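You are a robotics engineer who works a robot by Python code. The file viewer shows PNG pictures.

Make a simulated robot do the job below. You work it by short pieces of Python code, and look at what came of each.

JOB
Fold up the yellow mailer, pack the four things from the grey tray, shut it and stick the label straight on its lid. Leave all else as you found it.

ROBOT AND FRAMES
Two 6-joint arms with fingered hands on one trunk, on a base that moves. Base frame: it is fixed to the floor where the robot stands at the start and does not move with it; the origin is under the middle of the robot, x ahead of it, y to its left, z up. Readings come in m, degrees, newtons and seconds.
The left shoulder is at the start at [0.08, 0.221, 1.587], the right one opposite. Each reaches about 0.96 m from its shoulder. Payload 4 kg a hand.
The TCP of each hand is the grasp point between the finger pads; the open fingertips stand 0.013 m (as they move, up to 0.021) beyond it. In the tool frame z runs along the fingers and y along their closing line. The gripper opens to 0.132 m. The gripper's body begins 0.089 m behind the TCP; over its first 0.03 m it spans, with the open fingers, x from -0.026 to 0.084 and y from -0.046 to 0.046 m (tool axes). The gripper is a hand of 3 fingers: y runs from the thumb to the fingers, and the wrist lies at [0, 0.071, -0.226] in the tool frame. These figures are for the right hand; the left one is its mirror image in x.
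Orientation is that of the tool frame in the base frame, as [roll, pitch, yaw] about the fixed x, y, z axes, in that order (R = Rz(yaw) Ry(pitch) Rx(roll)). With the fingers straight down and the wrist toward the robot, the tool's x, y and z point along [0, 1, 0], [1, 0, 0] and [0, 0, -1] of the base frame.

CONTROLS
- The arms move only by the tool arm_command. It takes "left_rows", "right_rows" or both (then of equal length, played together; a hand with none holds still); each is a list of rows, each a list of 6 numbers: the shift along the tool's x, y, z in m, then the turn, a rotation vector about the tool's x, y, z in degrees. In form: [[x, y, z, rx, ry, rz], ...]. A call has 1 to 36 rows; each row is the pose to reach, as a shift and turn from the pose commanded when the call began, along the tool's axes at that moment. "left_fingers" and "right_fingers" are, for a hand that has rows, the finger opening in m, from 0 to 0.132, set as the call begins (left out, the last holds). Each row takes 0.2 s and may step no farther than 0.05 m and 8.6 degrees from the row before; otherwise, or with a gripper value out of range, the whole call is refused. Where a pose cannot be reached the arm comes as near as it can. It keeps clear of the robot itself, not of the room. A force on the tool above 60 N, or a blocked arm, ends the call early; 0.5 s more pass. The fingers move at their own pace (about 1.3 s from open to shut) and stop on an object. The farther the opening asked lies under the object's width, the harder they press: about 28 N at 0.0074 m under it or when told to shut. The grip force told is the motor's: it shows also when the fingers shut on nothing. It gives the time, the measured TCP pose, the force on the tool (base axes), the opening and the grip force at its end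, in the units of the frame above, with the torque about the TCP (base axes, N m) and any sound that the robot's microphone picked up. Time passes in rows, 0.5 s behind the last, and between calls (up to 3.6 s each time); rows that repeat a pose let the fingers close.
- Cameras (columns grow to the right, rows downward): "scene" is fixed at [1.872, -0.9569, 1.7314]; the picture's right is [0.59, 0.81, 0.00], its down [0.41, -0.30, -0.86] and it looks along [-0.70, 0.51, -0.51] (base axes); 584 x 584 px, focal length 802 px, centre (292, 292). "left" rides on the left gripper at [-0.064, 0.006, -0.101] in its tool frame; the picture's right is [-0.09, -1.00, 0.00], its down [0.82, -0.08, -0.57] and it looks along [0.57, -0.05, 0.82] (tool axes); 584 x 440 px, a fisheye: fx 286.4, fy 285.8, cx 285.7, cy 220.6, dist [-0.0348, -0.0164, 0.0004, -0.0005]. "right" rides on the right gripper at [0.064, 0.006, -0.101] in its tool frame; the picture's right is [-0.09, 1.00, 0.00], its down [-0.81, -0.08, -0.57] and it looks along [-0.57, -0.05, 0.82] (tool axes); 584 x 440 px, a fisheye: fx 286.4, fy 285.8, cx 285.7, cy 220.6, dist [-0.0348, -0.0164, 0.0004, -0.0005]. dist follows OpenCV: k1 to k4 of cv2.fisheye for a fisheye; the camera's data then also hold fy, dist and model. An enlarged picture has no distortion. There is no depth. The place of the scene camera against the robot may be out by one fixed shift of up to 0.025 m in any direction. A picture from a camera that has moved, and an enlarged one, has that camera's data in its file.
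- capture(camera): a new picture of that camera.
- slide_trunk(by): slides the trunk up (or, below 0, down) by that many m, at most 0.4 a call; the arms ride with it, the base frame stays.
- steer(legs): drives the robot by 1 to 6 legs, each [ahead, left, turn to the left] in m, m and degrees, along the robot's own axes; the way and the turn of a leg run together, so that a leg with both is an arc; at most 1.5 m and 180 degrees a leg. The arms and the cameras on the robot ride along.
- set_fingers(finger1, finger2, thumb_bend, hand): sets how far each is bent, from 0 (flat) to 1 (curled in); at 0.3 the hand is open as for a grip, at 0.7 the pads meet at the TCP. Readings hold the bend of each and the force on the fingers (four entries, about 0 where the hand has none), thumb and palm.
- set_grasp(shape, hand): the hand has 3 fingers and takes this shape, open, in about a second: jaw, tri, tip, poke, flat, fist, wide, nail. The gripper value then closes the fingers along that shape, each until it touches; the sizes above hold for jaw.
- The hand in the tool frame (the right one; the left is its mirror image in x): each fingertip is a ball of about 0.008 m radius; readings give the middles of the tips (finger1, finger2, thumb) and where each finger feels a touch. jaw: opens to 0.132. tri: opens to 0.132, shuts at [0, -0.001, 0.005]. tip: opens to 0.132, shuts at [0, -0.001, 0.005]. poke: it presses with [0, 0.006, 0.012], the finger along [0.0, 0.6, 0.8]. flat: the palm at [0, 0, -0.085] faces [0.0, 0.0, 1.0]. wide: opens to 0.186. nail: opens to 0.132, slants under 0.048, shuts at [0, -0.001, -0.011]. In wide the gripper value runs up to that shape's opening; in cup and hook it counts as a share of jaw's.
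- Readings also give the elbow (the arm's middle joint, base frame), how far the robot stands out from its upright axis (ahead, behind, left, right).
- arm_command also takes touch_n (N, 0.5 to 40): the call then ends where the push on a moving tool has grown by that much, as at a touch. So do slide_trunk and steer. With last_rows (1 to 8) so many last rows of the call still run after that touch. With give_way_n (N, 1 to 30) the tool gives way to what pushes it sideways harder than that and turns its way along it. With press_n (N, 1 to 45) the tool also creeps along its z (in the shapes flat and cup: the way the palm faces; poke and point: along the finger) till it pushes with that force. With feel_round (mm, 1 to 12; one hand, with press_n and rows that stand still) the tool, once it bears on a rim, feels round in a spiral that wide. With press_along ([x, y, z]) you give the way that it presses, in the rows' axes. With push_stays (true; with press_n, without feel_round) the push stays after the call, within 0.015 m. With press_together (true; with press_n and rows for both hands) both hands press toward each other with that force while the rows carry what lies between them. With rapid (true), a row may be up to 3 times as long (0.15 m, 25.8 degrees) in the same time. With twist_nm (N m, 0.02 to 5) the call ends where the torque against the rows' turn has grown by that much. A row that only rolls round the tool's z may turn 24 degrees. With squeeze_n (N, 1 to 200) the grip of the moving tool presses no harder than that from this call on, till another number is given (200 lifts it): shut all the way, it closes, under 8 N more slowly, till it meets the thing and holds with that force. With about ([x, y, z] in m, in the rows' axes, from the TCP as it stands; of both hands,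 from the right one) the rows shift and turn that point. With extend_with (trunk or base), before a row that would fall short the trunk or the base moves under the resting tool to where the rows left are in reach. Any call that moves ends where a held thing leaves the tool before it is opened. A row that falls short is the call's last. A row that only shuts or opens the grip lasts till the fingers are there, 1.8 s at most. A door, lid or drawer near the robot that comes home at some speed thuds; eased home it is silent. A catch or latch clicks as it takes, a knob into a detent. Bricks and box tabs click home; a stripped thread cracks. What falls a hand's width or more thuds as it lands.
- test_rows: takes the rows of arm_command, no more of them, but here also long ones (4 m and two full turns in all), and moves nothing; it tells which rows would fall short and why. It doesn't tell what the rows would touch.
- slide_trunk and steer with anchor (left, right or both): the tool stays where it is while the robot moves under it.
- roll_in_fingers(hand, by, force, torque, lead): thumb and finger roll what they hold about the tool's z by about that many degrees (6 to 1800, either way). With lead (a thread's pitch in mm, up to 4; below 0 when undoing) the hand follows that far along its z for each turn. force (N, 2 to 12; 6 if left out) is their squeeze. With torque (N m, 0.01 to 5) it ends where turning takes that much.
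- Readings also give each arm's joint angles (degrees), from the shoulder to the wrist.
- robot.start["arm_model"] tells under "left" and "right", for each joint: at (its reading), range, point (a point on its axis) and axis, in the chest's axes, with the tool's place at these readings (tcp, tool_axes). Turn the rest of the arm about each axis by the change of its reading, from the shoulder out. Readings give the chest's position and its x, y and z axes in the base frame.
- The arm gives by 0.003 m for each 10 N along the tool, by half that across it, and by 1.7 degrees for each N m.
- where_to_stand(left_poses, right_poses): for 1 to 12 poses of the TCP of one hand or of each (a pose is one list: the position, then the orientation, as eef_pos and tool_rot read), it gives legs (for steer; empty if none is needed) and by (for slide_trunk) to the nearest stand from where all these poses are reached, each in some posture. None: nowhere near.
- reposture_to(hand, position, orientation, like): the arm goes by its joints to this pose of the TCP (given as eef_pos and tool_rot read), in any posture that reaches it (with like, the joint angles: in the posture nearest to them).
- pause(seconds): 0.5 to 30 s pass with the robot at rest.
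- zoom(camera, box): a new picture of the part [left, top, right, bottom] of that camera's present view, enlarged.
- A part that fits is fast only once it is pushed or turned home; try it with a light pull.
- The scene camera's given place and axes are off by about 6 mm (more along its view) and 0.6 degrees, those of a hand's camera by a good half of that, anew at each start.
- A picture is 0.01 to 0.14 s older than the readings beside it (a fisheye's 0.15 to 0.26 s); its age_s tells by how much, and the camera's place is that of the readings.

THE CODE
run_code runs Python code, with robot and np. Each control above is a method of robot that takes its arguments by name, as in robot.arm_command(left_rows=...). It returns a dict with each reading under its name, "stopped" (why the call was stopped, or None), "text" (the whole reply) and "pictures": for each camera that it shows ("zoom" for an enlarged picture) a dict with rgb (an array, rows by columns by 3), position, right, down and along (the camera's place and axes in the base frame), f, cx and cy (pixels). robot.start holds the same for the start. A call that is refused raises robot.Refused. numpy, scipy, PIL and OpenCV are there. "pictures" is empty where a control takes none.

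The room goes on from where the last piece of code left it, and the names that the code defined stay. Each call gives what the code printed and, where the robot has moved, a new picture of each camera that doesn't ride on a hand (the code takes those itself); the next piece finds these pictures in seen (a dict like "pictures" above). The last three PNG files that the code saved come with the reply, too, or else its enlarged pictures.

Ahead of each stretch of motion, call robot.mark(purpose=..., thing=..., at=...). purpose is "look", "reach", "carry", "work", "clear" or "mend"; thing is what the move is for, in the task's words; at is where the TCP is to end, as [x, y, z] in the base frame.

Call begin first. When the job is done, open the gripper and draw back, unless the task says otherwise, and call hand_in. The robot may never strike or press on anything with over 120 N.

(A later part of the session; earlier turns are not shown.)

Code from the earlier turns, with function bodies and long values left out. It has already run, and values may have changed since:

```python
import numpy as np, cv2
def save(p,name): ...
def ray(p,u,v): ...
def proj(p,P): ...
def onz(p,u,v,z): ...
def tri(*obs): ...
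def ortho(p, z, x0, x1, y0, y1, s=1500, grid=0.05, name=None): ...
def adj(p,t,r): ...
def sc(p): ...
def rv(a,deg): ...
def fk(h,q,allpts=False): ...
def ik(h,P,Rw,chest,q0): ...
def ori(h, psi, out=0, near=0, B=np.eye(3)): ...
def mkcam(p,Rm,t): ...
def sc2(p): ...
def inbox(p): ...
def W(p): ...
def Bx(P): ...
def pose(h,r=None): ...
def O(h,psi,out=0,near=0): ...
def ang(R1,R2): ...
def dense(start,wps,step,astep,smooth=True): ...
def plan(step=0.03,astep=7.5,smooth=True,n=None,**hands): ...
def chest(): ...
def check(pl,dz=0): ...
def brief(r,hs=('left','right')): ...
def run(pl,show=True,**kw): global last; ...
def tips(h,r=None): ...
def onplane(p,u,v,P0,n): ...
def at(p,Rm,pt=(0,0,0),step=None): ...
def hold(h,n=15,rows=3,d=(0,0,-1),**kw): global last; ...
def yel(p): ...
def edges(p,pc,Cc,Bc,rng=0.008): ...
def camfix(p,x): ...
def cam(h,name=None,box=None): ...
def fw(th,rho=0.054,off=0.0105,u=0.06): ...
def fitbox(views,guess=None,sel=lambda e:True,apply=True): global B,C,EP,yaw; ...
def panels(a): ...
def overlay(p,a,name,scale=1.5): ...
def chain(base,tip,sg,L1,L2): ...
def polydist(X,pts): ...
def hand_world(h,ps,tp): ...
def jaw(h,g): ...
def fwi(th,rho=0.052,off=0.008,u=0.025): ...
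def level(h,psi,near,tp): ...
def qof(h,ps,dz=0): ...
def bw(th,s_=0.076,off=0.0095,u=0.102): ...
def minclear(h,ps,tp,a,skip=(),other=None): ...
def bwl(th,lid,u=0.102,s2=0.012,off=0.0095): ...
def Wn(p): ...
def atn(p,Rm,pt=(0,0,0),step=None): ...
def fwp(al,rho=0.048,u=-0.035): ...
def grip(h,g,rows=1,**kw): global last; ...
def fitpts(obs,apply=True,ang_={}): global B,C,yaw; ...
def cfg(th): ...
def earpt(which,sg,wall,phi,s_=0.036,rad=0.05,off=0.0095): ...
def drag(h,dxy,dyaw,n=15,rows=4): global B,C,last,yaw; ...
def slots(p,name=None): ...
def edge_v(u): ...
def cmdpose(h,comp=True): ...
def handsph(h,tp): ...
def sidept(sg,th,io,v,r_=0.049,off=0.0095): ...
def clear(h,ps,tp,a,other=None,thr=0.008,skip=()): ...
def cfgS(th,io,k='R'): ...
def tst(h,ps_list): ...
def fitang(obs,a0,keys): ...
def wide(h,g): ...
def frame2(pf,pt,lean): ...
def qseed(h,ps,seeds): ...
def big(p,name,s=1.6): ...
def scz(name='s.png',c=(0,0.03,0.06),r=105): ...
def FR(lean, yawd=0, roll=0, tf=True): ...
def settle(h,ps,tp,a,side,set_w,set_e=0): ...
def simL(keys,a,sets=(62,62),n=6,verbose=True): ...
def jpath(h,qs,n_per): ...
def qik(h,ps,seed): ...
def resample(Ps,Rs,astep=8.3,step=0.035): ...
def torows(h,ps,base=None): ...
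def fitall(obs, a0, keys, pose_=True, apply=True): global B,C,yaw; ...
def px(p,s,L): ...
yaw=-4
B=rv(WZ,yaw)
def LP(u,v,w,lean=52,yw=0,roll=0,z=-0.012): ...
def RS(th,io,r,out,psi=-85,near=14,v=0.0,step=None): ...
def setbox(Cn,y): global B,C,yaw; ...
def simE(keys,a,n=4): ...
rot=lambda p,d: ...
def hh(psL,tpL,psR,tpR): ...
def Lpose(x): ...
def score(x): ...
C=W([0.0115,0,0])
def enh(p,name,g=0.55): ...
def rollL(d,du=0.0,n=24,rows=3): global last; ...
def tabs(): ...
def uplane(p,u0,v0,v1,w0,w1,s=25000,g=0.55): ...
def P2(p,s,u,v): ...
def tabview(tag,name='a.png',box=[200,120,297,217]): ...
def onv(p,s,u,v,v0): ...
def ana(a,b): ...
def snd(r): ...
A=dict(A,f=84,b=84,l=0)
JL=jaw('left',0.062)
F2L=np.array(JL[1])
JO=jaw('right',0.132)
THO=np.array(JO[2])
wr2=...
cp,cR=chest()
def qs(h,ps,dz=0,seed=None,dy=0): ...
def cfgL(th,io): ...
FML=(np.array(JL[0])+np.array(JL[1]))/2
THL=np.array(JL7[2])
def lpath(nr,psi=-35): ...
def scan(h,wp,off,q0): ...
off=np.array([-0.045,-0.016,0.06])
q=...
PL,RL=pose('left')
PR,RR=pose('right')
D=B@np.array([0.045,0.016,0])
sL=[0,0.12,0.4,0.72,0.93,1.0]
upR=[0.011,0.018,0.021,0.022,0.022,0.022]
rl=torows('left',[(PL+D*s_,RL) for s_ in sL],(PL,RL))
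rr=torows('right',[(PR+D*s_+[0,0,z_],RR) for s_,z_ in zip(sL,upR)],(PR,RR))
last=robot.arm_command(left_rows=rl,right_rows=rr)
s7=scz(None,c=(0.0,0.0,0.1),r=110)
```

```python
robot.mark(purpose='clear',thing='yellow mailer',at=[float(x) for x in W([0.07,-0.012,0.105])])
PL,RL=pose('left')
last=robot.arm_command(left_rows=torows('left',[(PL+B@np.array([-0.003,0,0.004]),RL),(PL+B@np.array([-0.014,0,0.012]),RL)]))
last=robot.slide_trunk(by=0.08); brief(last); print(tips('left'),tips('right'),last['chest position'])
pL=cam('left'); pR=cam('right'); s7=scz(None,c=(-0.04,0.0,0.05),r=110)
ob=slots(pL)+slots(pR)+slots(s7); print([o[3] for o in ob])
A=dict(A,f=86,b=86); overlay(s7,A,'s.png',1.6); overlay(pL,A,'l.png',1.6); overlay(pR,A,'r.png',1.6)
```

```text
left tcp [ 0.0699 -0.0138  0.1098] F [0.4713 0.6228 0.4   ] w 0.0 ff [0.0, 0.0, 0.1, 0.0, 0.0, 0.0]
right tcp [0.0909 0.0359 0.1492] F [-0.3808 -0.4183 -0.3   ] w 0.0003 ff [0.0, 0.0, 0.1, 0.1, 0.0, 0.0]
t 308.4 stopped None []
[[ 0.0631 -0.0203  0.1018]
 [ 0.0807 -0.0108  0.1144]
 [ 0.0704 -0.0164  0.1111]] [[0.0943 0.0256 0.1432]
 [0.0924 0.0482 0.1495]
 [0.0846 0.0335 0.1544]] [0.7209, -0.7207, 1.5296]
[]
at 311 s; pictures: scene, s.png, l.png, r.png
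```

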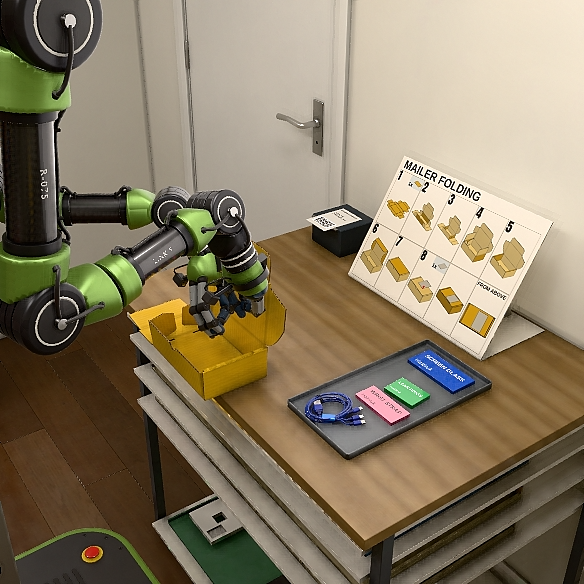

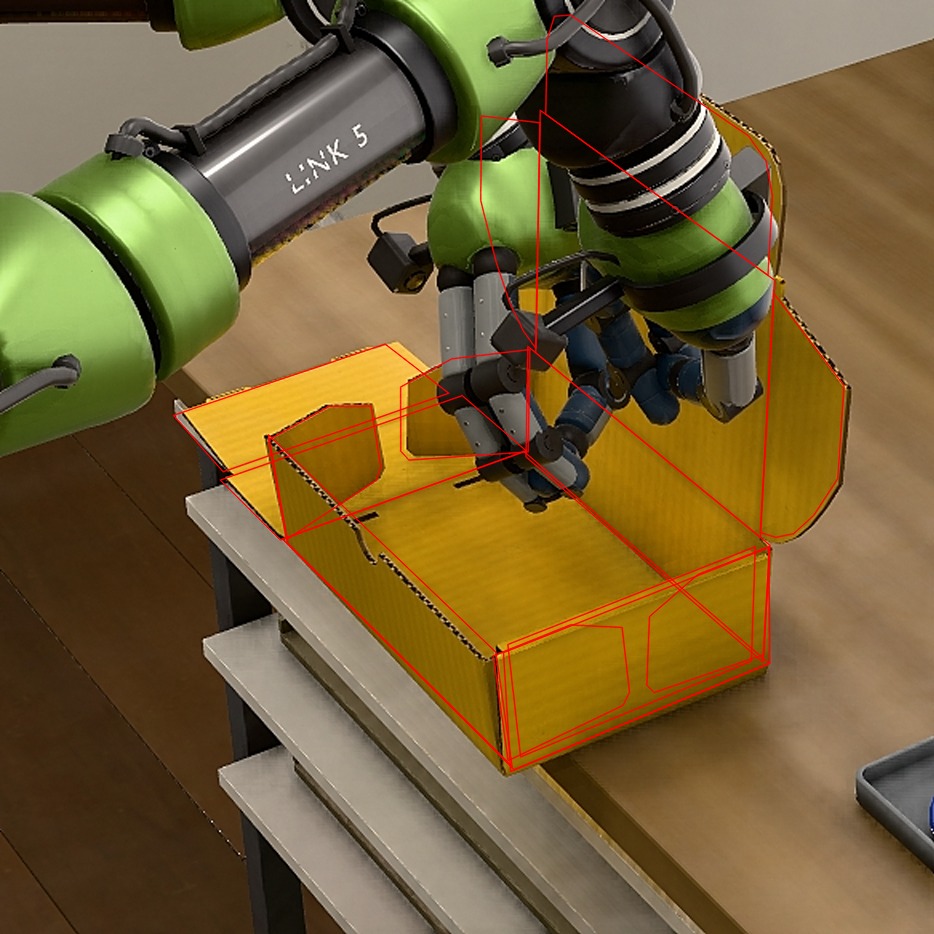

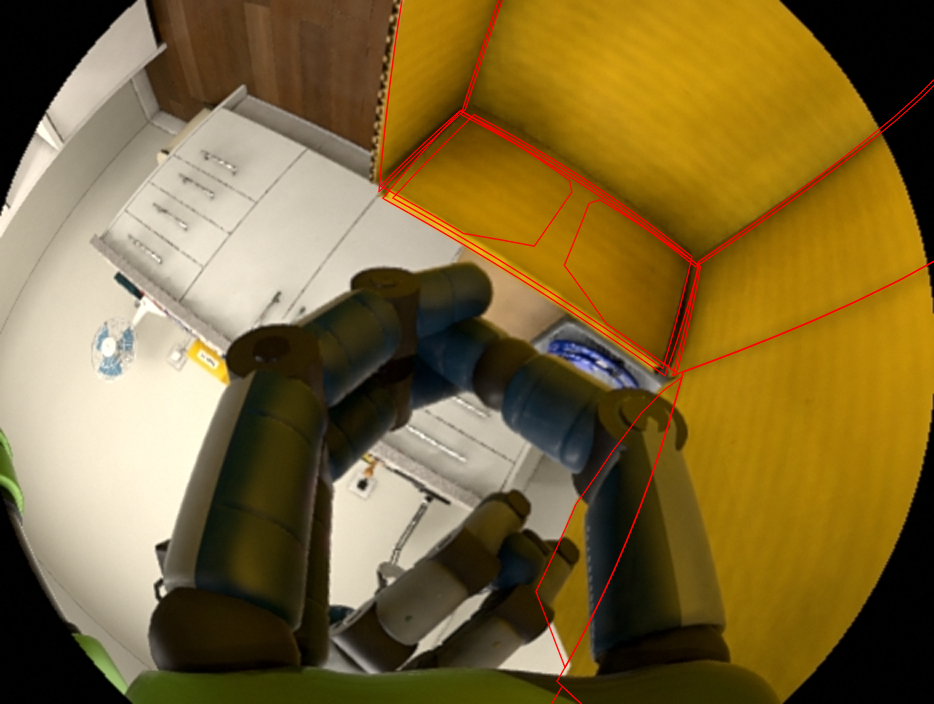

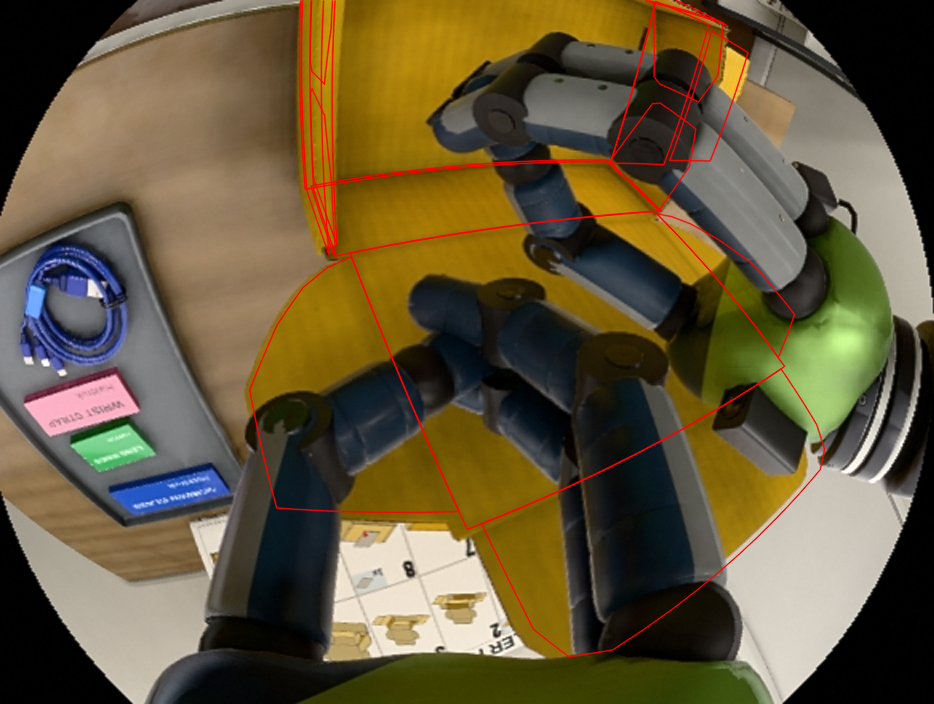

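```python
def mixt(t0,t1,s): s=min(1,max(0,s)); return (np.array(t0)*(1-s)+np.array(t1)*s).tolist()
TL=last['left_fingertips']; TR=last['right_fingertips']
wl=[at([-0.03,-0.035,0.115],O('left',-18,36,-6)),at([-0.15,-0.078,0.10],O('left',-28,16,8),F2L),at([-0.212,-0.09,0.035],O('left',-33,5,15),F2L)]
RH=O('right',-88,14,10)
wr=[at([0.075,0.028,0.15],O('right',-82,24,13),step=0.008),at([0.0,0.012,0.135],O('right',-86,17,11)),at([0.005,0.004,0.065],RH,THO,0.018)]
pl=plan(left=wl,right=wr,step=0.028); check(pl)
for i,(a_,b_) in enumerate(zip(pl['left'],pl['right'])):
    tl_=mixt(TL,JL,(i+1)/3); tr_=mixt(TR,JO,(i+1)/6)
    print(i,hh(a_,tl_,b_,tr_),'L',clear('left',a_,tl_,A,thr=0.012),'R',clear('right',b_,tr_,A,thr=0.012))
```

```text
left rows 13 err 0.0 min margin (32, array([ -14.,  -31.,    0.,  115.,  -20.,  -44., -125.])) end [ -11.  -33.    0.  105.  -46.  -34. -102.]
right rows 13 err 0.0 min margin (12, array([ -41.,   -4.,    0.,   99.,  -27., -103.,  -52.])) end [ -45.   -0.    0.   91.  -26. -102.  -46.]
every row is in reach
left fingertips at the last pose, as now bent (base frame): [[0.507, -0.394, 0.842], [0.527, -0.383, 0.848], [0.518, -0.391, 0.848]]
right fingertips at the last pose, as now bent (base frame): [[0.7, -0.344, 0.887], [0.7, -0.321, 0.892], [0.691, -0.333, 0.896]]
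0 (40, 'f2p', 'f1p') L  R 
1 (53, 'thd', 'f1T') L  R 
2 (64, 'thd', 'f1T') L  R 
3 (63, 'thd', 'f1T') L  R 
4 (55, 'thd', 'f1T') L  R 
5 (46, 'thd', 'f1T') L  R 
6 (50, 'thd', 'f1T') L  R 
7 (57, 'f2T', 'f1T') L  R 
8 (60, 'f2T', 'f1T') L  R 
9 (65, 'f2T', 'f1T') L  R 
10 (73, 'f2T', 'f1T') L  R 
11 (85, 'f2d', 'f1T') L  R 
12 (95, 'box', 'f1d') L  R
at 313 s; pictures: scene
```

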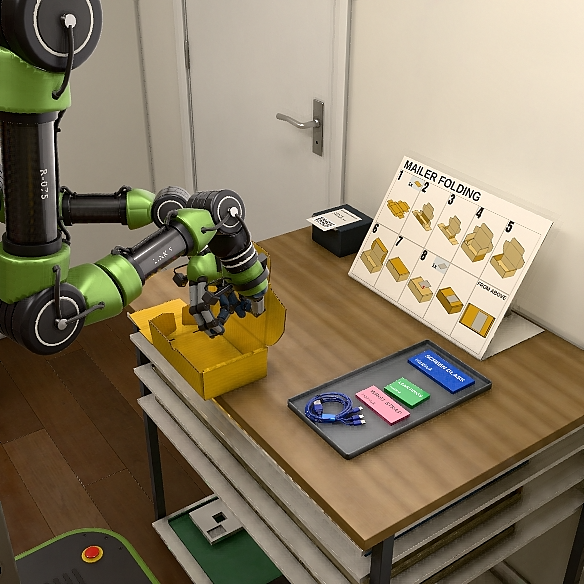

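```python
robot.mark(purpose='reach',thing='left side wall and left ears of the yellow mailer',at=[float(x) for x in wl[-1][0]])
run(pl,left_fingers=0.062,right_fingers=0.132); print(tips('left'),tips('right'),last['left_fingertips'],last['right_fingertips'],last['left_bend'])
pL=cam('left'); pR=cam('right'); s7=scz(None,c=(-0.1,0.0,0.03),r=80)
ob=slots(pL)+slots(pR)+slots(s7); print([o[3] for o in ob])
overlay(s7,A,'s.png',1.6); overlay(pL,A,'l.png',1.6); overlay(pR,A,'r.png',1.6)
```

```text
left tcp [-0.2451 -0.0649  0.0425] F [ 0.   0.  -0.9] w 0.0619 ff [0.0, 0.0, 0.0, 0.1, 0.1, 0.1]
right tcp [-0.0679 -0.0012  0.0876] F [-0.5416  0.8756 -1.2   ] w 0.1318 ff [0.1, 0.0, 0.0, 0.1, 0.0, 0.0]
t 316.6 stopped None ["left joints allow a turn about the tool's z of: [10.0, -230.0]", "right joints allow a turn about the tool's z of: [230.0, -110.0]"]
[[-0.2334 -0.1014  0.0278]
 [-0.2138 -0.0902  0.0329]
 [-0.2662 -0.0306  0.0455]] [[-0.1404 -0.0176  0.098 ]
 [-0.1406  0.0057  0.1024]
 [ 0.004   0.0044  0.0666]] [[-0.0118, 0.0389, 0.0056], [0.0113, 0.0394, 0.0054], [0.0004, -0.0402, 0.0042]] [[0.0119, 0.0739, 0.0049], [-0.0118, 0.0734, 0.0048], [0.0006, -0.075, 0.0034]] [0.51, 0.51, 0.51]
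[(np.float64(-0.1025), np.float64(0.0355)), (np.float64(-0.1025), np.float64(-0.0355))]
at 317 s; pictures: scene, s.png, l.png, r.png
```

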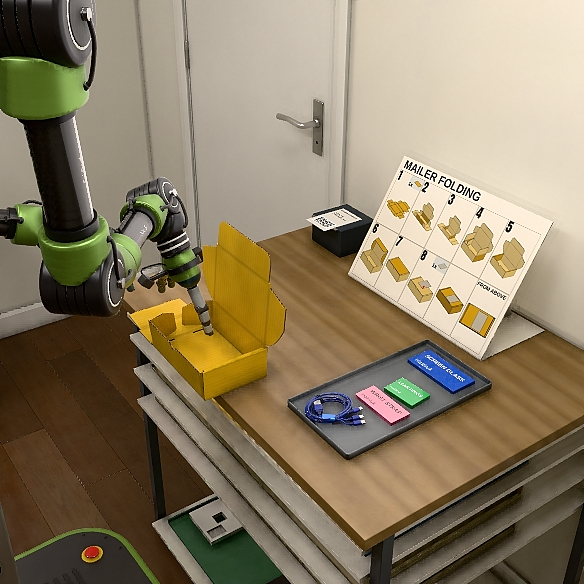

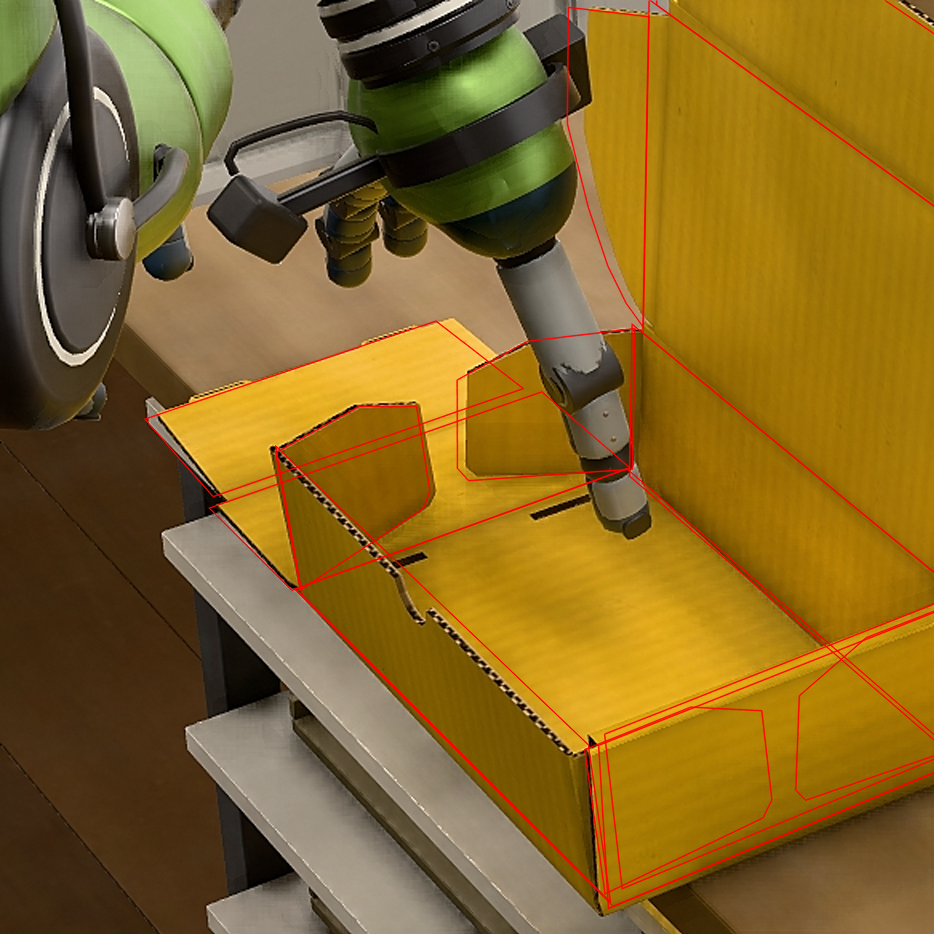

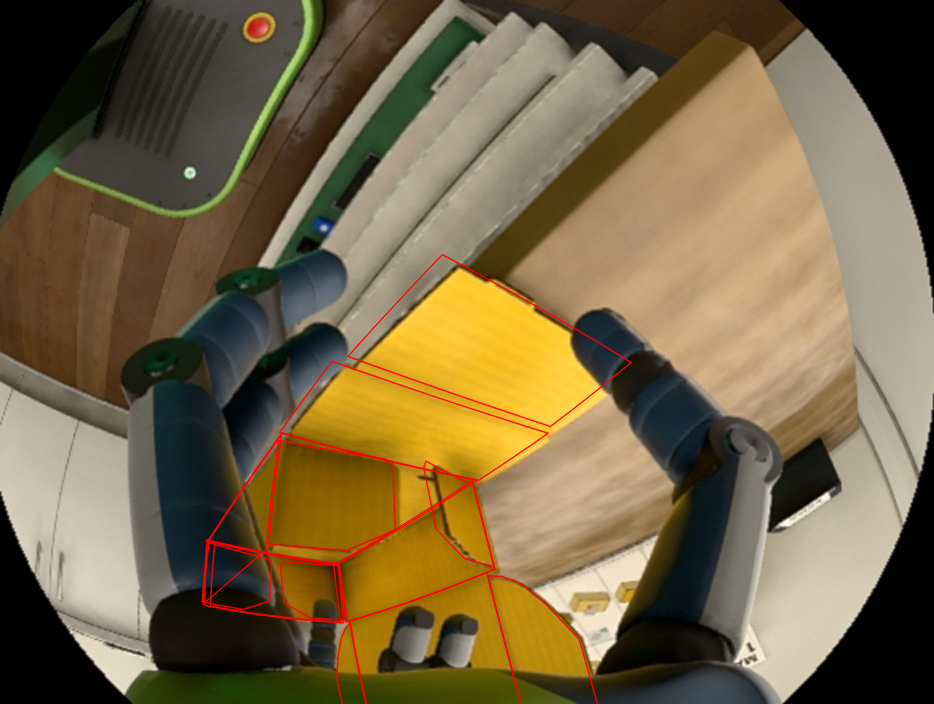

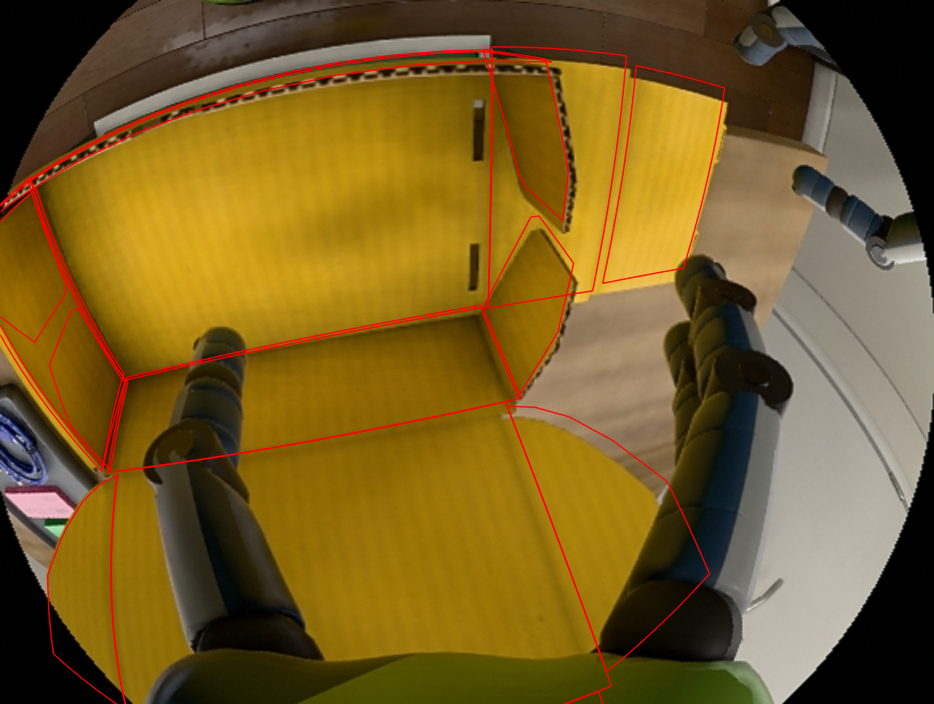

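```python
obs=px(pR,1.6,[(478,130,None,(-.1025,-.0355,0)),(474,267,None,(-.1025,.0355,0)),(124,380,None,(0.1015,0.0663,0)),(727,103,'iL',1),(558,70,'f',3),(516,404,'b',3),(567,232,'efL',3),(541,229,'ebL',3),(576,283,'ebL',4)])
obs+=px(pL,1.6,[(459,266,'iL',1),(343,365,'oL',1),(561,438,'oL',2),(398,527,'efL',3),(447,537,'ebL',3)])
obs+=px(s7,1.6,[(158,418,'iL',1),(453,319,'iL',2),(298,588,'base',0),(272,449,'f',3),(417,404,'efL',3),(467,372,'ebL',3)])
A=fitall(obs,A,['f','b','efL','ebL','oL','iL'])
overlay(pL,A,'l.png',1.6); overlay(pR,A,'r.png',1.6)
print([round(edge_v(u),4) for u in (-.225,0,.1)])
for (u,v) in [(600,160),(700,70),(520,240)]: print(Bx(onz(pL,u/1.6,v/1.6,C[2]-0.002)))
```

```text
shift [0.0001 0.0001 0.    ] turn -1.53 C [ 0.7645 -0.3337  0.8037] yaw -4.22 {'f': np.float64(84.9), 'b': np.float64(85.7), 'efL': np.float64(73.5), 'ebL': np.float64(65.8), 'oL': np.float64(1.5), 'iL': np.float64(-3.2)} [  0.2  -2.8   0.1  -2.4   1.5  -3.5  -1.9  -3.   -1.   -1.7  -0.1  -0.6  -0.1  -4.   21.6  27.  -12.1  35.2  -0.1  -4.4   0.    0.1  -6.4   0.2   1.4   2.2
  -1.3  -5.2   0.5  -3.8  -0.1  -0.6   1.2  -2.6   3.3  -4.5   0.9  -2.9  -0.7   0.6]
[np.float64(-0.0444), np.float64(-0.0401), np.float64(-0.0383)]
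[-0.3003 -0.048  -0.002 ]
[-0.3519 -0.0476 -0.002 ]
[-0.2591 -0.0469 -0.002 ]
at 317 s; pictures: l.png, r.png
```

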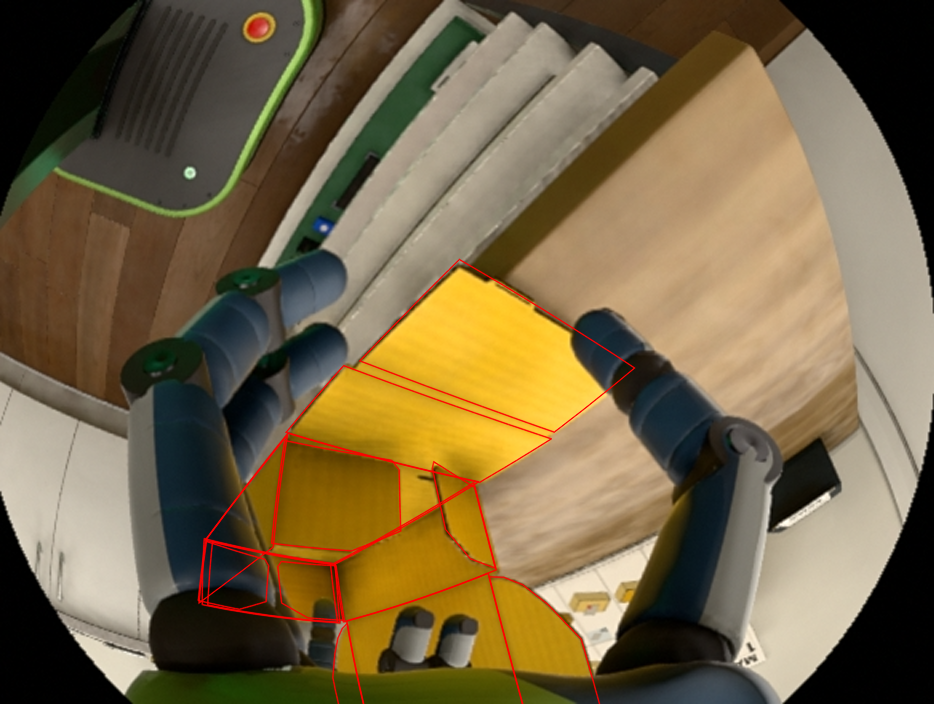

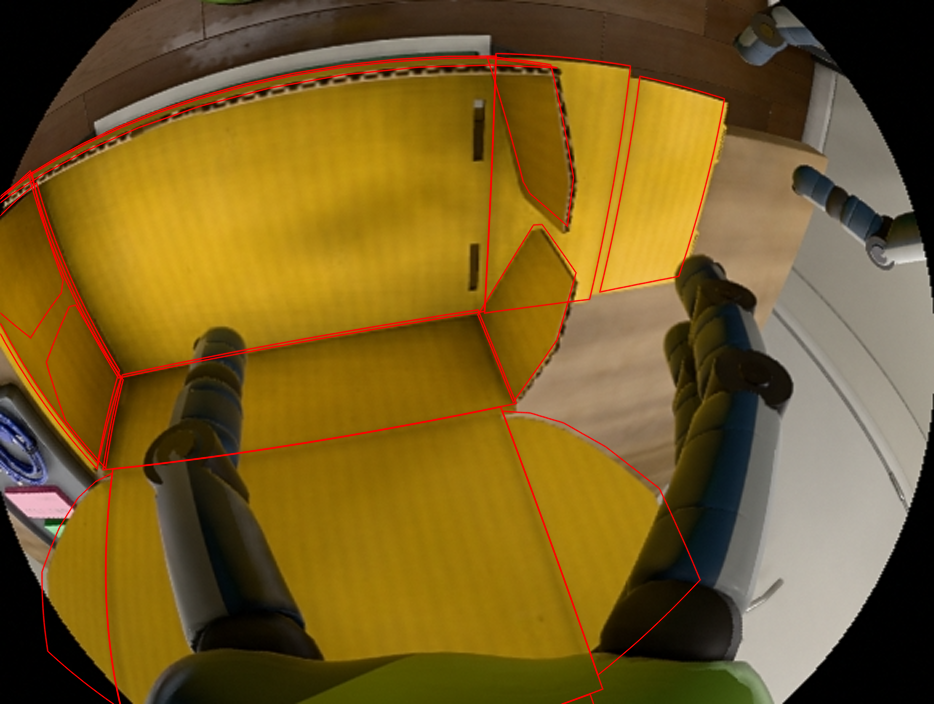

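```python
JO=last['right_fingertips']; THO=np.array(JO[2]); JL=last['left_fingertips']; F2L=np.array(JL[1])
RH=O('right',-88,14,10); A=dict(A,oL=0,iL=0)
psH=at([-0.004,0.014,0.008],RH,THO)
print(np.round([Bx(psH[0]+psH[1]@t) for t in JO],4),clear('right',psH,JO,A,thr=0.02),tst('right',[psH]))
J5=[[0.012,0.0405,0.005],[-0.012,0.040,0.005],JO[2]]
print(np.round([Bx(psH[0]+psH[1]@t) for t in J5],4))
for th in (0,55,62,68,74):
    a=dict(A,efL=90,ebL=90,oL=th)
    o=(-35,0+th*0.33,22-th*0.05); psl=at(sidept(-1,th,0,-0.05,0.046),O('left',*o),F2L)
    print(th,clear('right',psH,J5,a,thr=0.015),hh(psl,JL,psH,J5))
```

```text
[[-0.1484 -0.0082  0.0391]
 [-0.1487  0.0151  0.0434]
 [-0.004   0.014   0.008 ]] thT/base:0 thT/table:2 f2d/ebL:5 f1d/efL:8 thd/base:9 f2T/ebL:10 thd/table:11 every row is in reach
[[-0.116  -0.0058  0.0312]
 [-0.1163  0.0179  0.0354]
 [-0.004   0.014   0.008 ]]
0 thT/base:0 thT/table:2 f1T/efL:3 f2T/ebL:3 f1d/efL:5 f2d/ebL:5 f1T/ebL:8 (85, 'wrist', 'wrist')
55 thT/base:0 thT/table:2 f1T/efL:3 f1T/oL:3 f2T/ebL:3 f1d/efL:5 f2d/ebL:5 (57, 'f2T', 'f1p')
62 f1T/oL:-1 thT/base:0 f1d/oL:1 f2T/oL:1 thT/table:2 f2d/oL:3 f1T/efL:3 (49, 'f2T', 'f1p')
68 f1T/oL:-4 f1d/oL:-3 f2T/oL:-3 f2d/oL:-2 thT/base:0 thT/table:2 f1T/efL:3 (42, 'f2T', 'f1p')
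74 f1d/oL:-8 f1T/oL:-7 f2d/oL:-7 f2T/oL:-6 f2d/iL:-1 f1d/iL:-1 thT/base:0 (37, 'f2T', 'f1p')
at 317 s; pictures: scene
```

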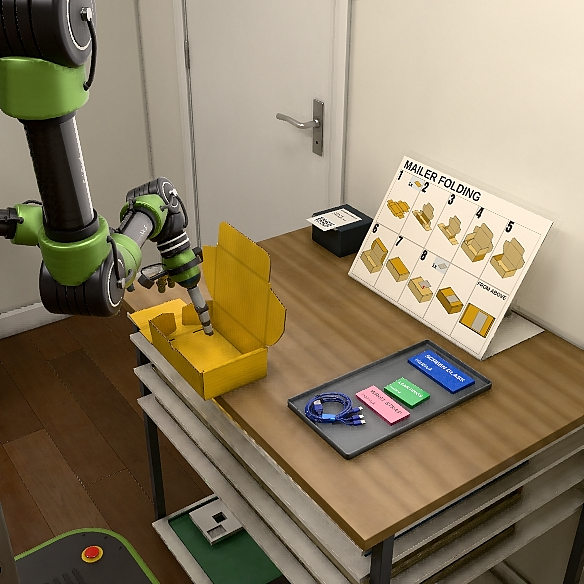

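```python
ps=at([-0.004,0.011,0.0105],RH,THO)
pl=plan(right=[at([-0.003,0.011,0.04],RH,THO,0.02),ps+(0.011,)])
robot.mark(purpose='work',thing='left ears of the yellow mailer',at=[float(x) for x in ps[0]])
run(pl); hold('right',13,3)
drag('right',(0,-0.008),0,n=13,rows=2)
last=robot.set_fingers(hand='right',finger1=0.56,finger2=0.56); brief(last); print(tips('right'),last['right_fingertips'],last.get('right_touch'))
pL=cam('left'); pR=cam('right')
a=dict(A,efL=96,ebL=96); overlay(pL,a,'l.png',1.6); overlay(pR,a,'r.png',1.6)
```

```text
right tcp [-0.075   0.0044  0.0322] F [0.0703 0.4063 0.5   ] w 0.1318 ff [0.0, 0.0, 0.0, 0.0, 0.0, 0.1]
t 318.0 stopped None ["right joints allow a turn about the tool's z of: [220.0, -110.0]"]
right tcp [-0.0768  0.0043  0.0269] F [-3.2878 -1.6462 12.6   ] w 0.1317 ff [0.0, 0.0, 0.1, 0.0, 12.6, 0.1]
t 319.0 stopped None ["right joints allow a turn about the tool's z of: [220.0, -110.0]"]
[[-0.1494 -0.0122  0.0356]
 [-0.1498  0.0111  0.0397]
 [-0.004   0.0104  0.0072]]
right tcp [-0.0765  0.0076  0.0256] F [-0.6154  4.2663  9.2   ] w 0.132 ff [0.0, 0.0, 0.0, 0.0, 9.9, 0.0]
t 320.0 stopped None ["right joints allow a turn about the tool's z of: [220.0, -110.0]"]
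[[-0.149  -0.0095  0.0341]
 [-0.1496  0.0138  0.0385]
 [-0.0038  0.0144  0.0059]]
left tcp [-0.2428 -0.0647  0.0435] F [ 0.6204 -0.2551  0.7   ] w 0.0619 ff [0.0, 0.0, 0.1, 0.1, 0.0, 0.0]
right tcp [-0.0752  0.0065  0.0263] F [0.4154 5.2448 9.9   ] w 0.0971 ff [0.2, 0.3, 0.0, 0.0, 10.1, 0.0]
t 321.4 stopped None []
[[-0.11   -0.0068  0.0252]
 [-0.1127  0.0159  0.0288]
 [-0.0022  0.0137  0.008 ]] [[0.0116, 0.0348, 0.0065], [-0.0115, 0.0362, 0.0075], [-0.0001, -0.0756, 0.0026]] [None, None, [0.0046, -0.084, 0.0086]]
at 322 s; pictures: scene, l.png, r.png
```

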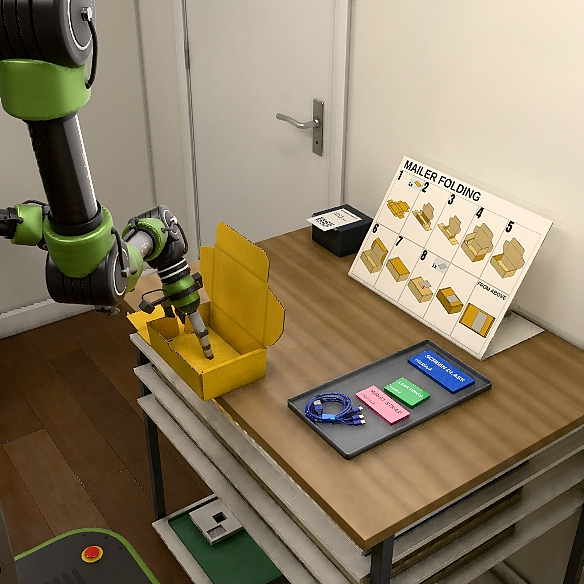

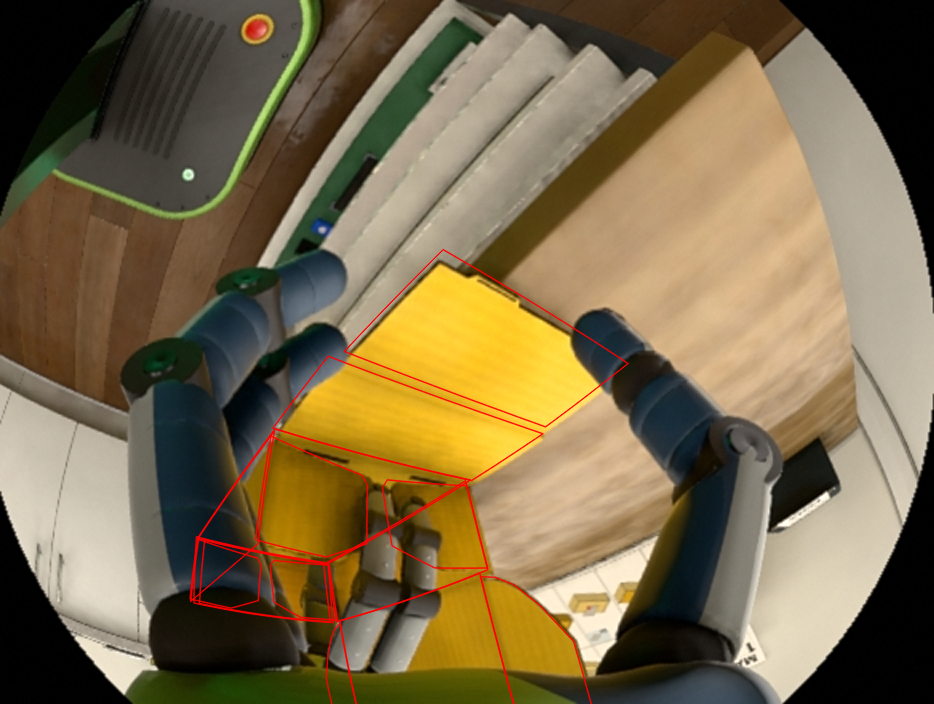

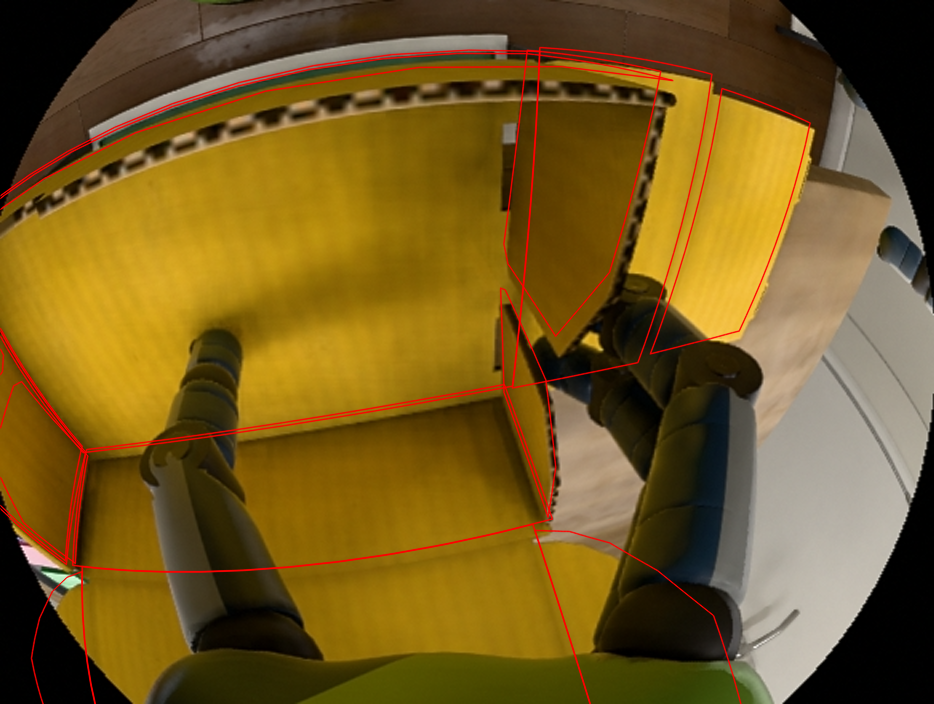

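```python
obs=px(pL,1.6,[(441,264,'iL',1),(556,437,'oL',2),(472,482,'base',3)])+px(pR,1.6,[(814,130,'iL',1),(86,461,None,(0.1015,0.0663,0)),(505,168,None,(-.1025,-.0355,0))])
fitall(obs,A,[])
print([Bx(onz(pL,u/1.6,v/1.6,C[2]-0.002)) for (u,v) in [(600,160),(520,240)]],edge_v(-0.225))
def SL(th,io,v,o,r=0.046,step=0.018): return at(sidept(-1,th,io,v,r),O('left',*o),F2L,step)
wl=[at([-0.224,-0.083,0.005],O('left',-35,1,22),F2L,0.014),at([-0.225,-0.074,-0.016],O('left',-35,0,24),F2L,0.011),at([-0.225,-0.054,-0.0145],O('left',-35,0,24),F2L,0.009)]
STL=[(6,0,-0.053,(-35,1,24)),(18,0,-0.051,(-35,4,23)),(34,0,-0.047,(-35,10,22)),(50,0,-0.043,(-35,16,20)),(66,0,-0.038,(-36,22,19))]
wl+=[SL(*s_) for s_ in STL]
pl=plan(left=wl,astep=6); check(pl)
PRn=pose('right')
for ps in pl['left']:
    f=Bx(ps[0]+ps[1]@F2L); th=max(0,np.degrees(np.arctan2(f[2]+0.001,-f[0]-0.109))+4.7) if f[1]>-0.06 else 0
    print(np.round(f,3),round(th),clear('left',ps,JL,dict(A,oL=th,efL=96,ebL=96),thr=0.01),hh(ps,JL,PRn,last['right_fingertips'])[0])
```

```text
shift [0.0028 0.0054 0.    ] turn 0.31 C [ 0.7671 -0.3365  0.8037] yaw -3.9 {} [ 3.2 -2.3 -7.4 -0.1  0.5  0.2 -5.9 -0.6  4.7 -2.5 -1.4  0.1]
[array([-0.3032, -0.0441, -0.002 ]), array([-0.2619, -0.0432, -0.002 ])] -0.0404378360790953
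left rows 14 err 0.0 min margin (33, array([-13., -33.,   0., 101., -58., -32., -89.])) end [  -4.  -30.    0.  112.   -9.  -32. -130.]
every row is in reach
left fingertips at the last pose, as now bent (base frame): [[0.581, -0.372, 0.894], [0.6, -0.362, 0.906], [0.551, -0.299, 0.905]]
[-0.221 -0.088  0.019] 0  88
[-0.224 -0.083  0.006] 0  94
[-0.225 -0.079 -0.007] 0 thT/table:10 97
[-0.225 -0.075 -0.016] 0 thT/table:3 99
[-0.225 -0.066 -0.016] 0 thT/table:3 f2d/iL:5 f2T/iL:8 93
[-0.225 -0.056 -0.015] 0 f2d/iL:-1 thT/table:4 f2T/iL:7 f2T/table:7 86
[-0.225 -0.053 -0.006] 2 f2d/iL:-5 f2T/iL:2 f2T/table:4 f1d/iL:6 f1T/iL:9 83
[-0.225 -0.052  0.013] 12 f2d/iL:-6 f2T/iL:2 f1d/iL:7 79
[-0.221 -0.05   0.031] 21 f2d/iL:-6 f2T/iL:2 f1d/iL:8 77
[-0.214 -0.048  0.049] 30 f2d/iL:-6 f2T/iL:2 f1d/iL:8 78
[-0.205 -0.046  0.065] 39 f2d/iL:-8 f2T/iL:2 f1d/iL:9 73
[-0.193 -0.043  0.079] 48 f2d/iL:-10 f2T/iL:2 61
[-0.18  -0.041  0.091] 57 f2d/iL:-7 f2T/iL:2 50
[-0.165 -0.038  0.101] 66 f2d/iL:-4 f2T/iL:2 39
at 322 s; pictures: scene
```

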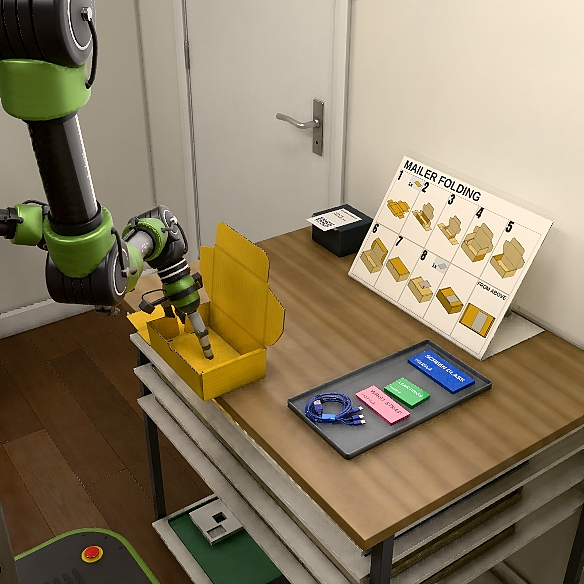

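```python
def wallang(ps,tp,th0=0,io=0):
    nm,X,Rr=hand_world('left',ps,tp); m=np.array([n in('f1d','f2d','f1T','f2T','f1p','f2p') for n in nm])
    for th in np.arange(th0,100,1.0):
        P_=panels(dict(A,oL=th,iL=io)); d=np.minimum(polydist(X[m],P_['iL']),polydist(X[m],P_['oL']))-Rr[m]
        if d.min()>=0.0005: return th
    return 99
wl=[at([-0.224,-0.083,0.005],O('left',-35,1,22),F2L,0.014),at([-0.225,-0.075,-0.016],O('left',-35,0,25),F2L,0.011),at([-0.225,-0.056,-0.0145],O('left',-35,0,26),F2L,0.009)]
STL=[(6,0,-0.055,(-35,2,26)),(18,0,-0.054,(-35,7,25)),(32,0,-0.052,(-35,14,23)),(46,0,-0.049,(-35,22,21)),(60,0,-0.044,(-36,27,19))]
wl+=[SL(*s_) for s_ in STL]
pl=plan(left=wl,astep=6); check(pl)
for ps in pl['left']:
    f=Bx(ps[0]+ps[1]@F2L); th=max(0,np.degrees(np.arctan2(f[2]+0.001,-f[0]-0.109))+4.7) if f[1]>-0.06 else 0
    t2=wallang(ps,JL,th); print(np.round(f,3),round(th),round(t2),clear('left',ps,JL,dict(A,oL=t2,efL=96,ebL=96),thr=0.006),'|',clear('right',PRn,last['right_fingertips'],dict(A,oL=t2,efL=60,ebL=60),thr=0.004,skip=('thT',)) if th>50 else '')
```

```text
left rows 13 err 0.0 min margin (17, array([   7.,  -30.,    0.,  108.,   12.,  -27., -155.])) end [   5.  -29.    0.  109.   13.  -31. -153.]
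every row is in reach
left fingertips at the last pose, as now bent (base frame): [[0.571, -0.377, 0.886], [0.589, -0.368, 0.899], [0.542, -0.303, 0.895]]
[-0.22  -0.088  0.019] 0 0  | 
[-0.224 -0.083  0.006] 0 0  | 
[-0.225 -0.08  -0.007] 0 0  | 
[-0.225 -0.075 -0.016] 0 0 thT/table:3 | 
[-0.225 -0.067 -0.016] 0 0 thT/table:4 | 
[-0.225 -0.057 -0.015] 0 1 f2d/iL:2 thT/table:5 | 
[-0.225 -0.055 -0.002] 4 9 f2d/iL:1 | 
[-0.224 -0.054  0.017] 14 19 f2d/iL:1 | 
[-0.22  -0.053  0.036] 23 29 f2d/iL:2 | 
[-0.212 -0.052  0.054] 33 39 f2d/iL:2 | 
[-0.201 -0.05   0.07 ] 42 47 f2d/iL:2 | 
[-0.189 -0.047  0.083] 51 55 f2d/iL:2 | f2T/oL:2 f1T/oL:2
[-0.175 -0.044  0.095] 60 62 f2d/iL:1 | f2T/oL:-1 f1T/oL:-1 f2d/oL:0 f1d/oL:0
at 322 s; pictures: scene
```

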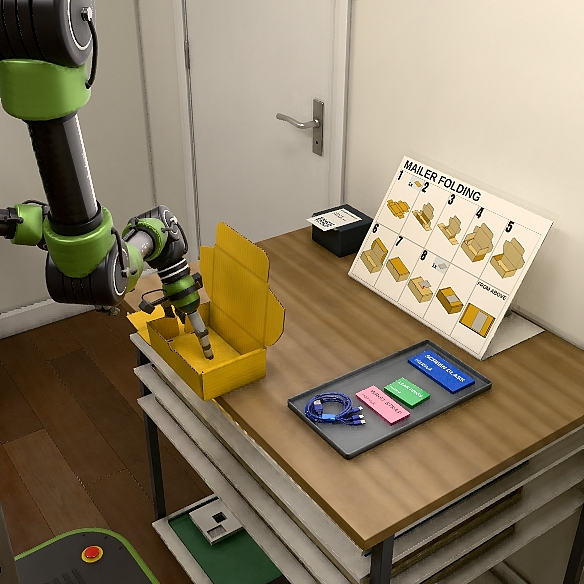

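```python
hold('right',16,2)
robot.mark(purpose='work',thing='left side wall of the yellow mailer',at=[float(x) for x in wl[-1][0]])
run(pl); brief(last,['right']); print(tips('left'),tips('right'))
pL=cam('left'); pR=cam('right')
a=dict(A,efL=96,ebL=96,oL=58,iL=4); overlay(pL,a,'l.png',1.6); overlay(pR,a,'r.png',1.6)
```

```text
right tcp [-0.0777  0.0018  0.0264] F [0.2721 0.4195 2.3   ] w 0.0915 ff [0.1, 0.2, 0.1, 0.0, 2.0, 0.1]
t 322.9 stopped stopped in row 2 (right hand): the held thing left the tool; the commanded pose is now the measured one ["right joints allow a turn about the tool's z of: [220.0, -110.0]", 'stopped in row 2 (right hand): the held thing left the tool; the commanded pose is now the measured one']
[[-0.1098 -0.0113  0.0256]
 [-0.1095  0.0116  0.0297]
 [-0.0067  0.0086  0.0085]]
left tcp [-0.2556 -0.0624  0.0241] F [-0.7188  0.2516 -0.6   ] w 0.0619 ff [0.0, 0.0, 0.1, 0.1, 0.0, 0.1]
t 324.0 stopped stopped in row 4 (right hand): the held thing left the tool; the commanded pose is now the measured one ["left joints allow a turn about the tool's z of: [20.0, -220.0]", 'stopped in row 4 (right hand): the held thing left the tool; the commanded pose is now the measured one']
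right tcp [-0.0794  0.001   0.0271] F [-0.2132  0.1859  1.3   ] w 0.0907 ff [0.1, 0.3, 0.1, 0.0, 1.0, 0.0]
t 324.0 stopped stopped in row 4 (right hand): the held thing left the tool; the commanded pose is now the measured one ["left joints allow a turn about the tool's z of: [20.0, -220.0]", 'stopped in row 4 (right hand): the held thing left the tool; the commanded pose is now the measured one']
[[-0.2426 -0.0966  0.0054]
 [-0.2235 -0.0848  0.0106]
 [-0.2783 -0.0299  0.0314]] [[-0.1115 -0.012   0.0263]
 [-0.1124  0.0109  0.0315]
 [-0.0083  0.0076  0.0093]]
at 324 s; pictures: scene, l.png, r.png
```

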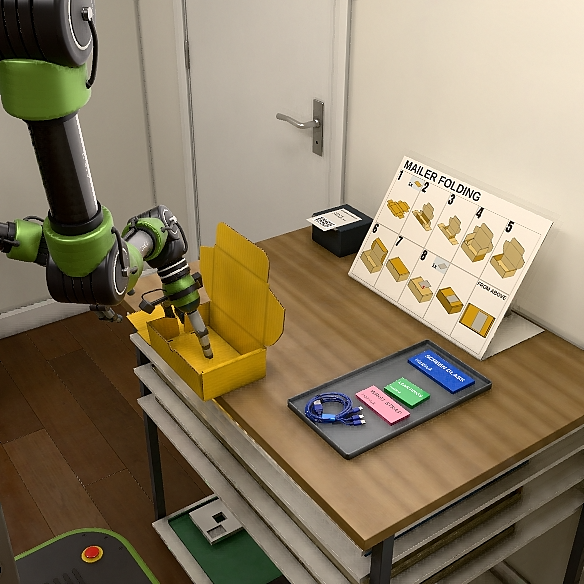

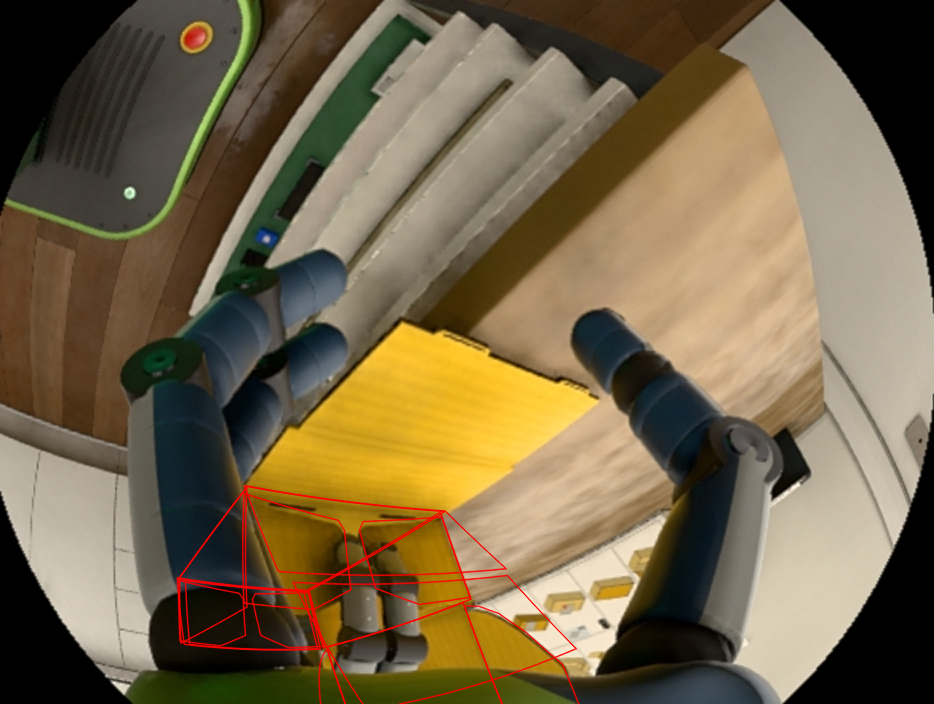

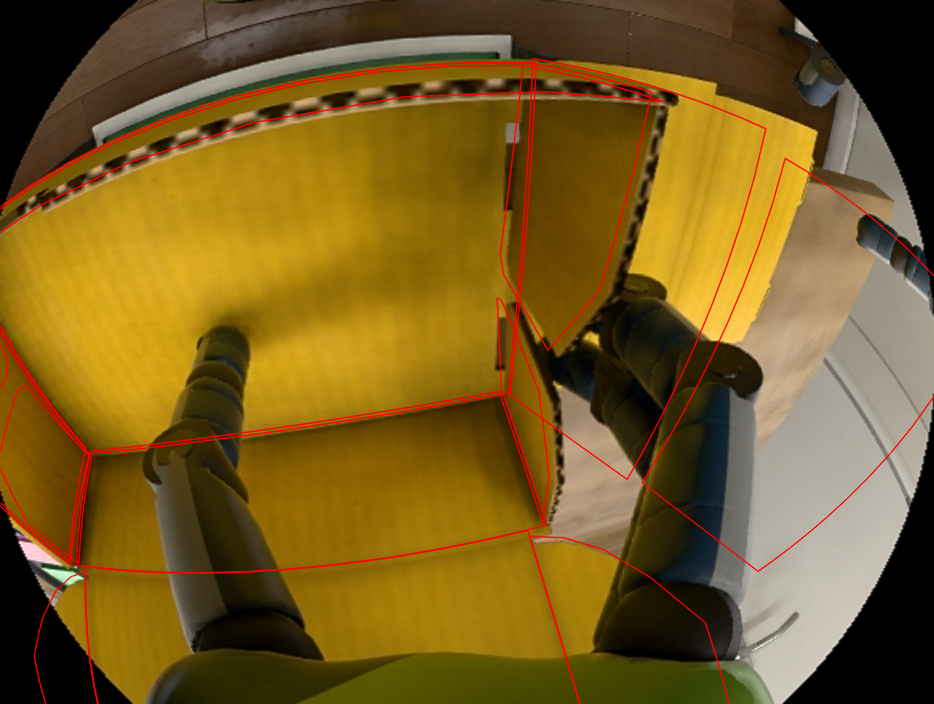

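```python
hold('right',15,4); print(last['right_fingertips'],last['right_bend'])
if not last['stopped']:
    pl=plan(left=wl[1:],astep=6); check(pl)
    run(pl); brief(last,['right']); print(tips('left'),tips('right'))
pL=cam('left'); pR=cam('right')
a=dict(A,efL=96,ebL=96,oL=58,iL=4); overlay(pL,a,'l.png',1.6); overlay(pR,a,'r.png',1.6)
```

```text
right tcp [-0.0789  0.0012  0.0252] F [-2.9386 -1.0024 13.1   ] w 0.0915 ff [0.0, 0.3, 0.0, 0.0, 12.2, 0.0]
t 325.0 stopped None ["right joints allow a turn about the tool's z of: [220.0, -110.0]"]
[[-0.111  -0.0118  0.0236]
 [-0.111   0.0109  0.0291]
 [-0.0074  0.0079  0.009 ]]
[[0.0115, 0.0323, 0.0052], [-0.0118, 0.0314, 0.0039], [0.0, -0.0735, 0.0034]] [0.56, 0.56, 0.31]
left rows 11 err 0.0 min margin (18, array([   6.,  -30.,    0.,  108.,   11.,  -27., -154.])) end [   5.  -29.    0.  109.   13.  -31. -152.]
every row is in reach
left fingertips at the last pose, as now bent (base frame): [[0.572, -0.378, 0.885], [0.59, -0.368, 0.898], [0.544, -0.303, 0.893]]
left tcp [-0.206  -0.0163  0.0936] F [-0.3061  0.0793 -1.7   ] w 0.062 ff [0.0, 0.9, 0.1, 0.1, 0.0, 0.0]
t 328.6 stopped None ["left joints allow a turn about the tool's z of: [0.0, -140.0]"]
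right tcp [-0.0797  0.0019  0.0237] F [-1.6824 -0.3153 15.4   ] w 0.0922 ff [0.1, 0.2, 0.0, 0.1, 14.9, 0.1]
t 328.6 stopped None ["left joints allow a turn about the tool's z of: [0.0, -140.0]"]
[[-0.1916 -0.053   0.0823]
 [-0.1748 -0.0434  0.0949]
 [-0.2248  0.0194  0.0904]] [[-0.1118 -0.0112  0.0219]
 [-0.1127  0.0121  0.0264]
 [-0.0067  0.0086  0.0072]]
at 329 s; pictures: scene, l.png, r.png
```

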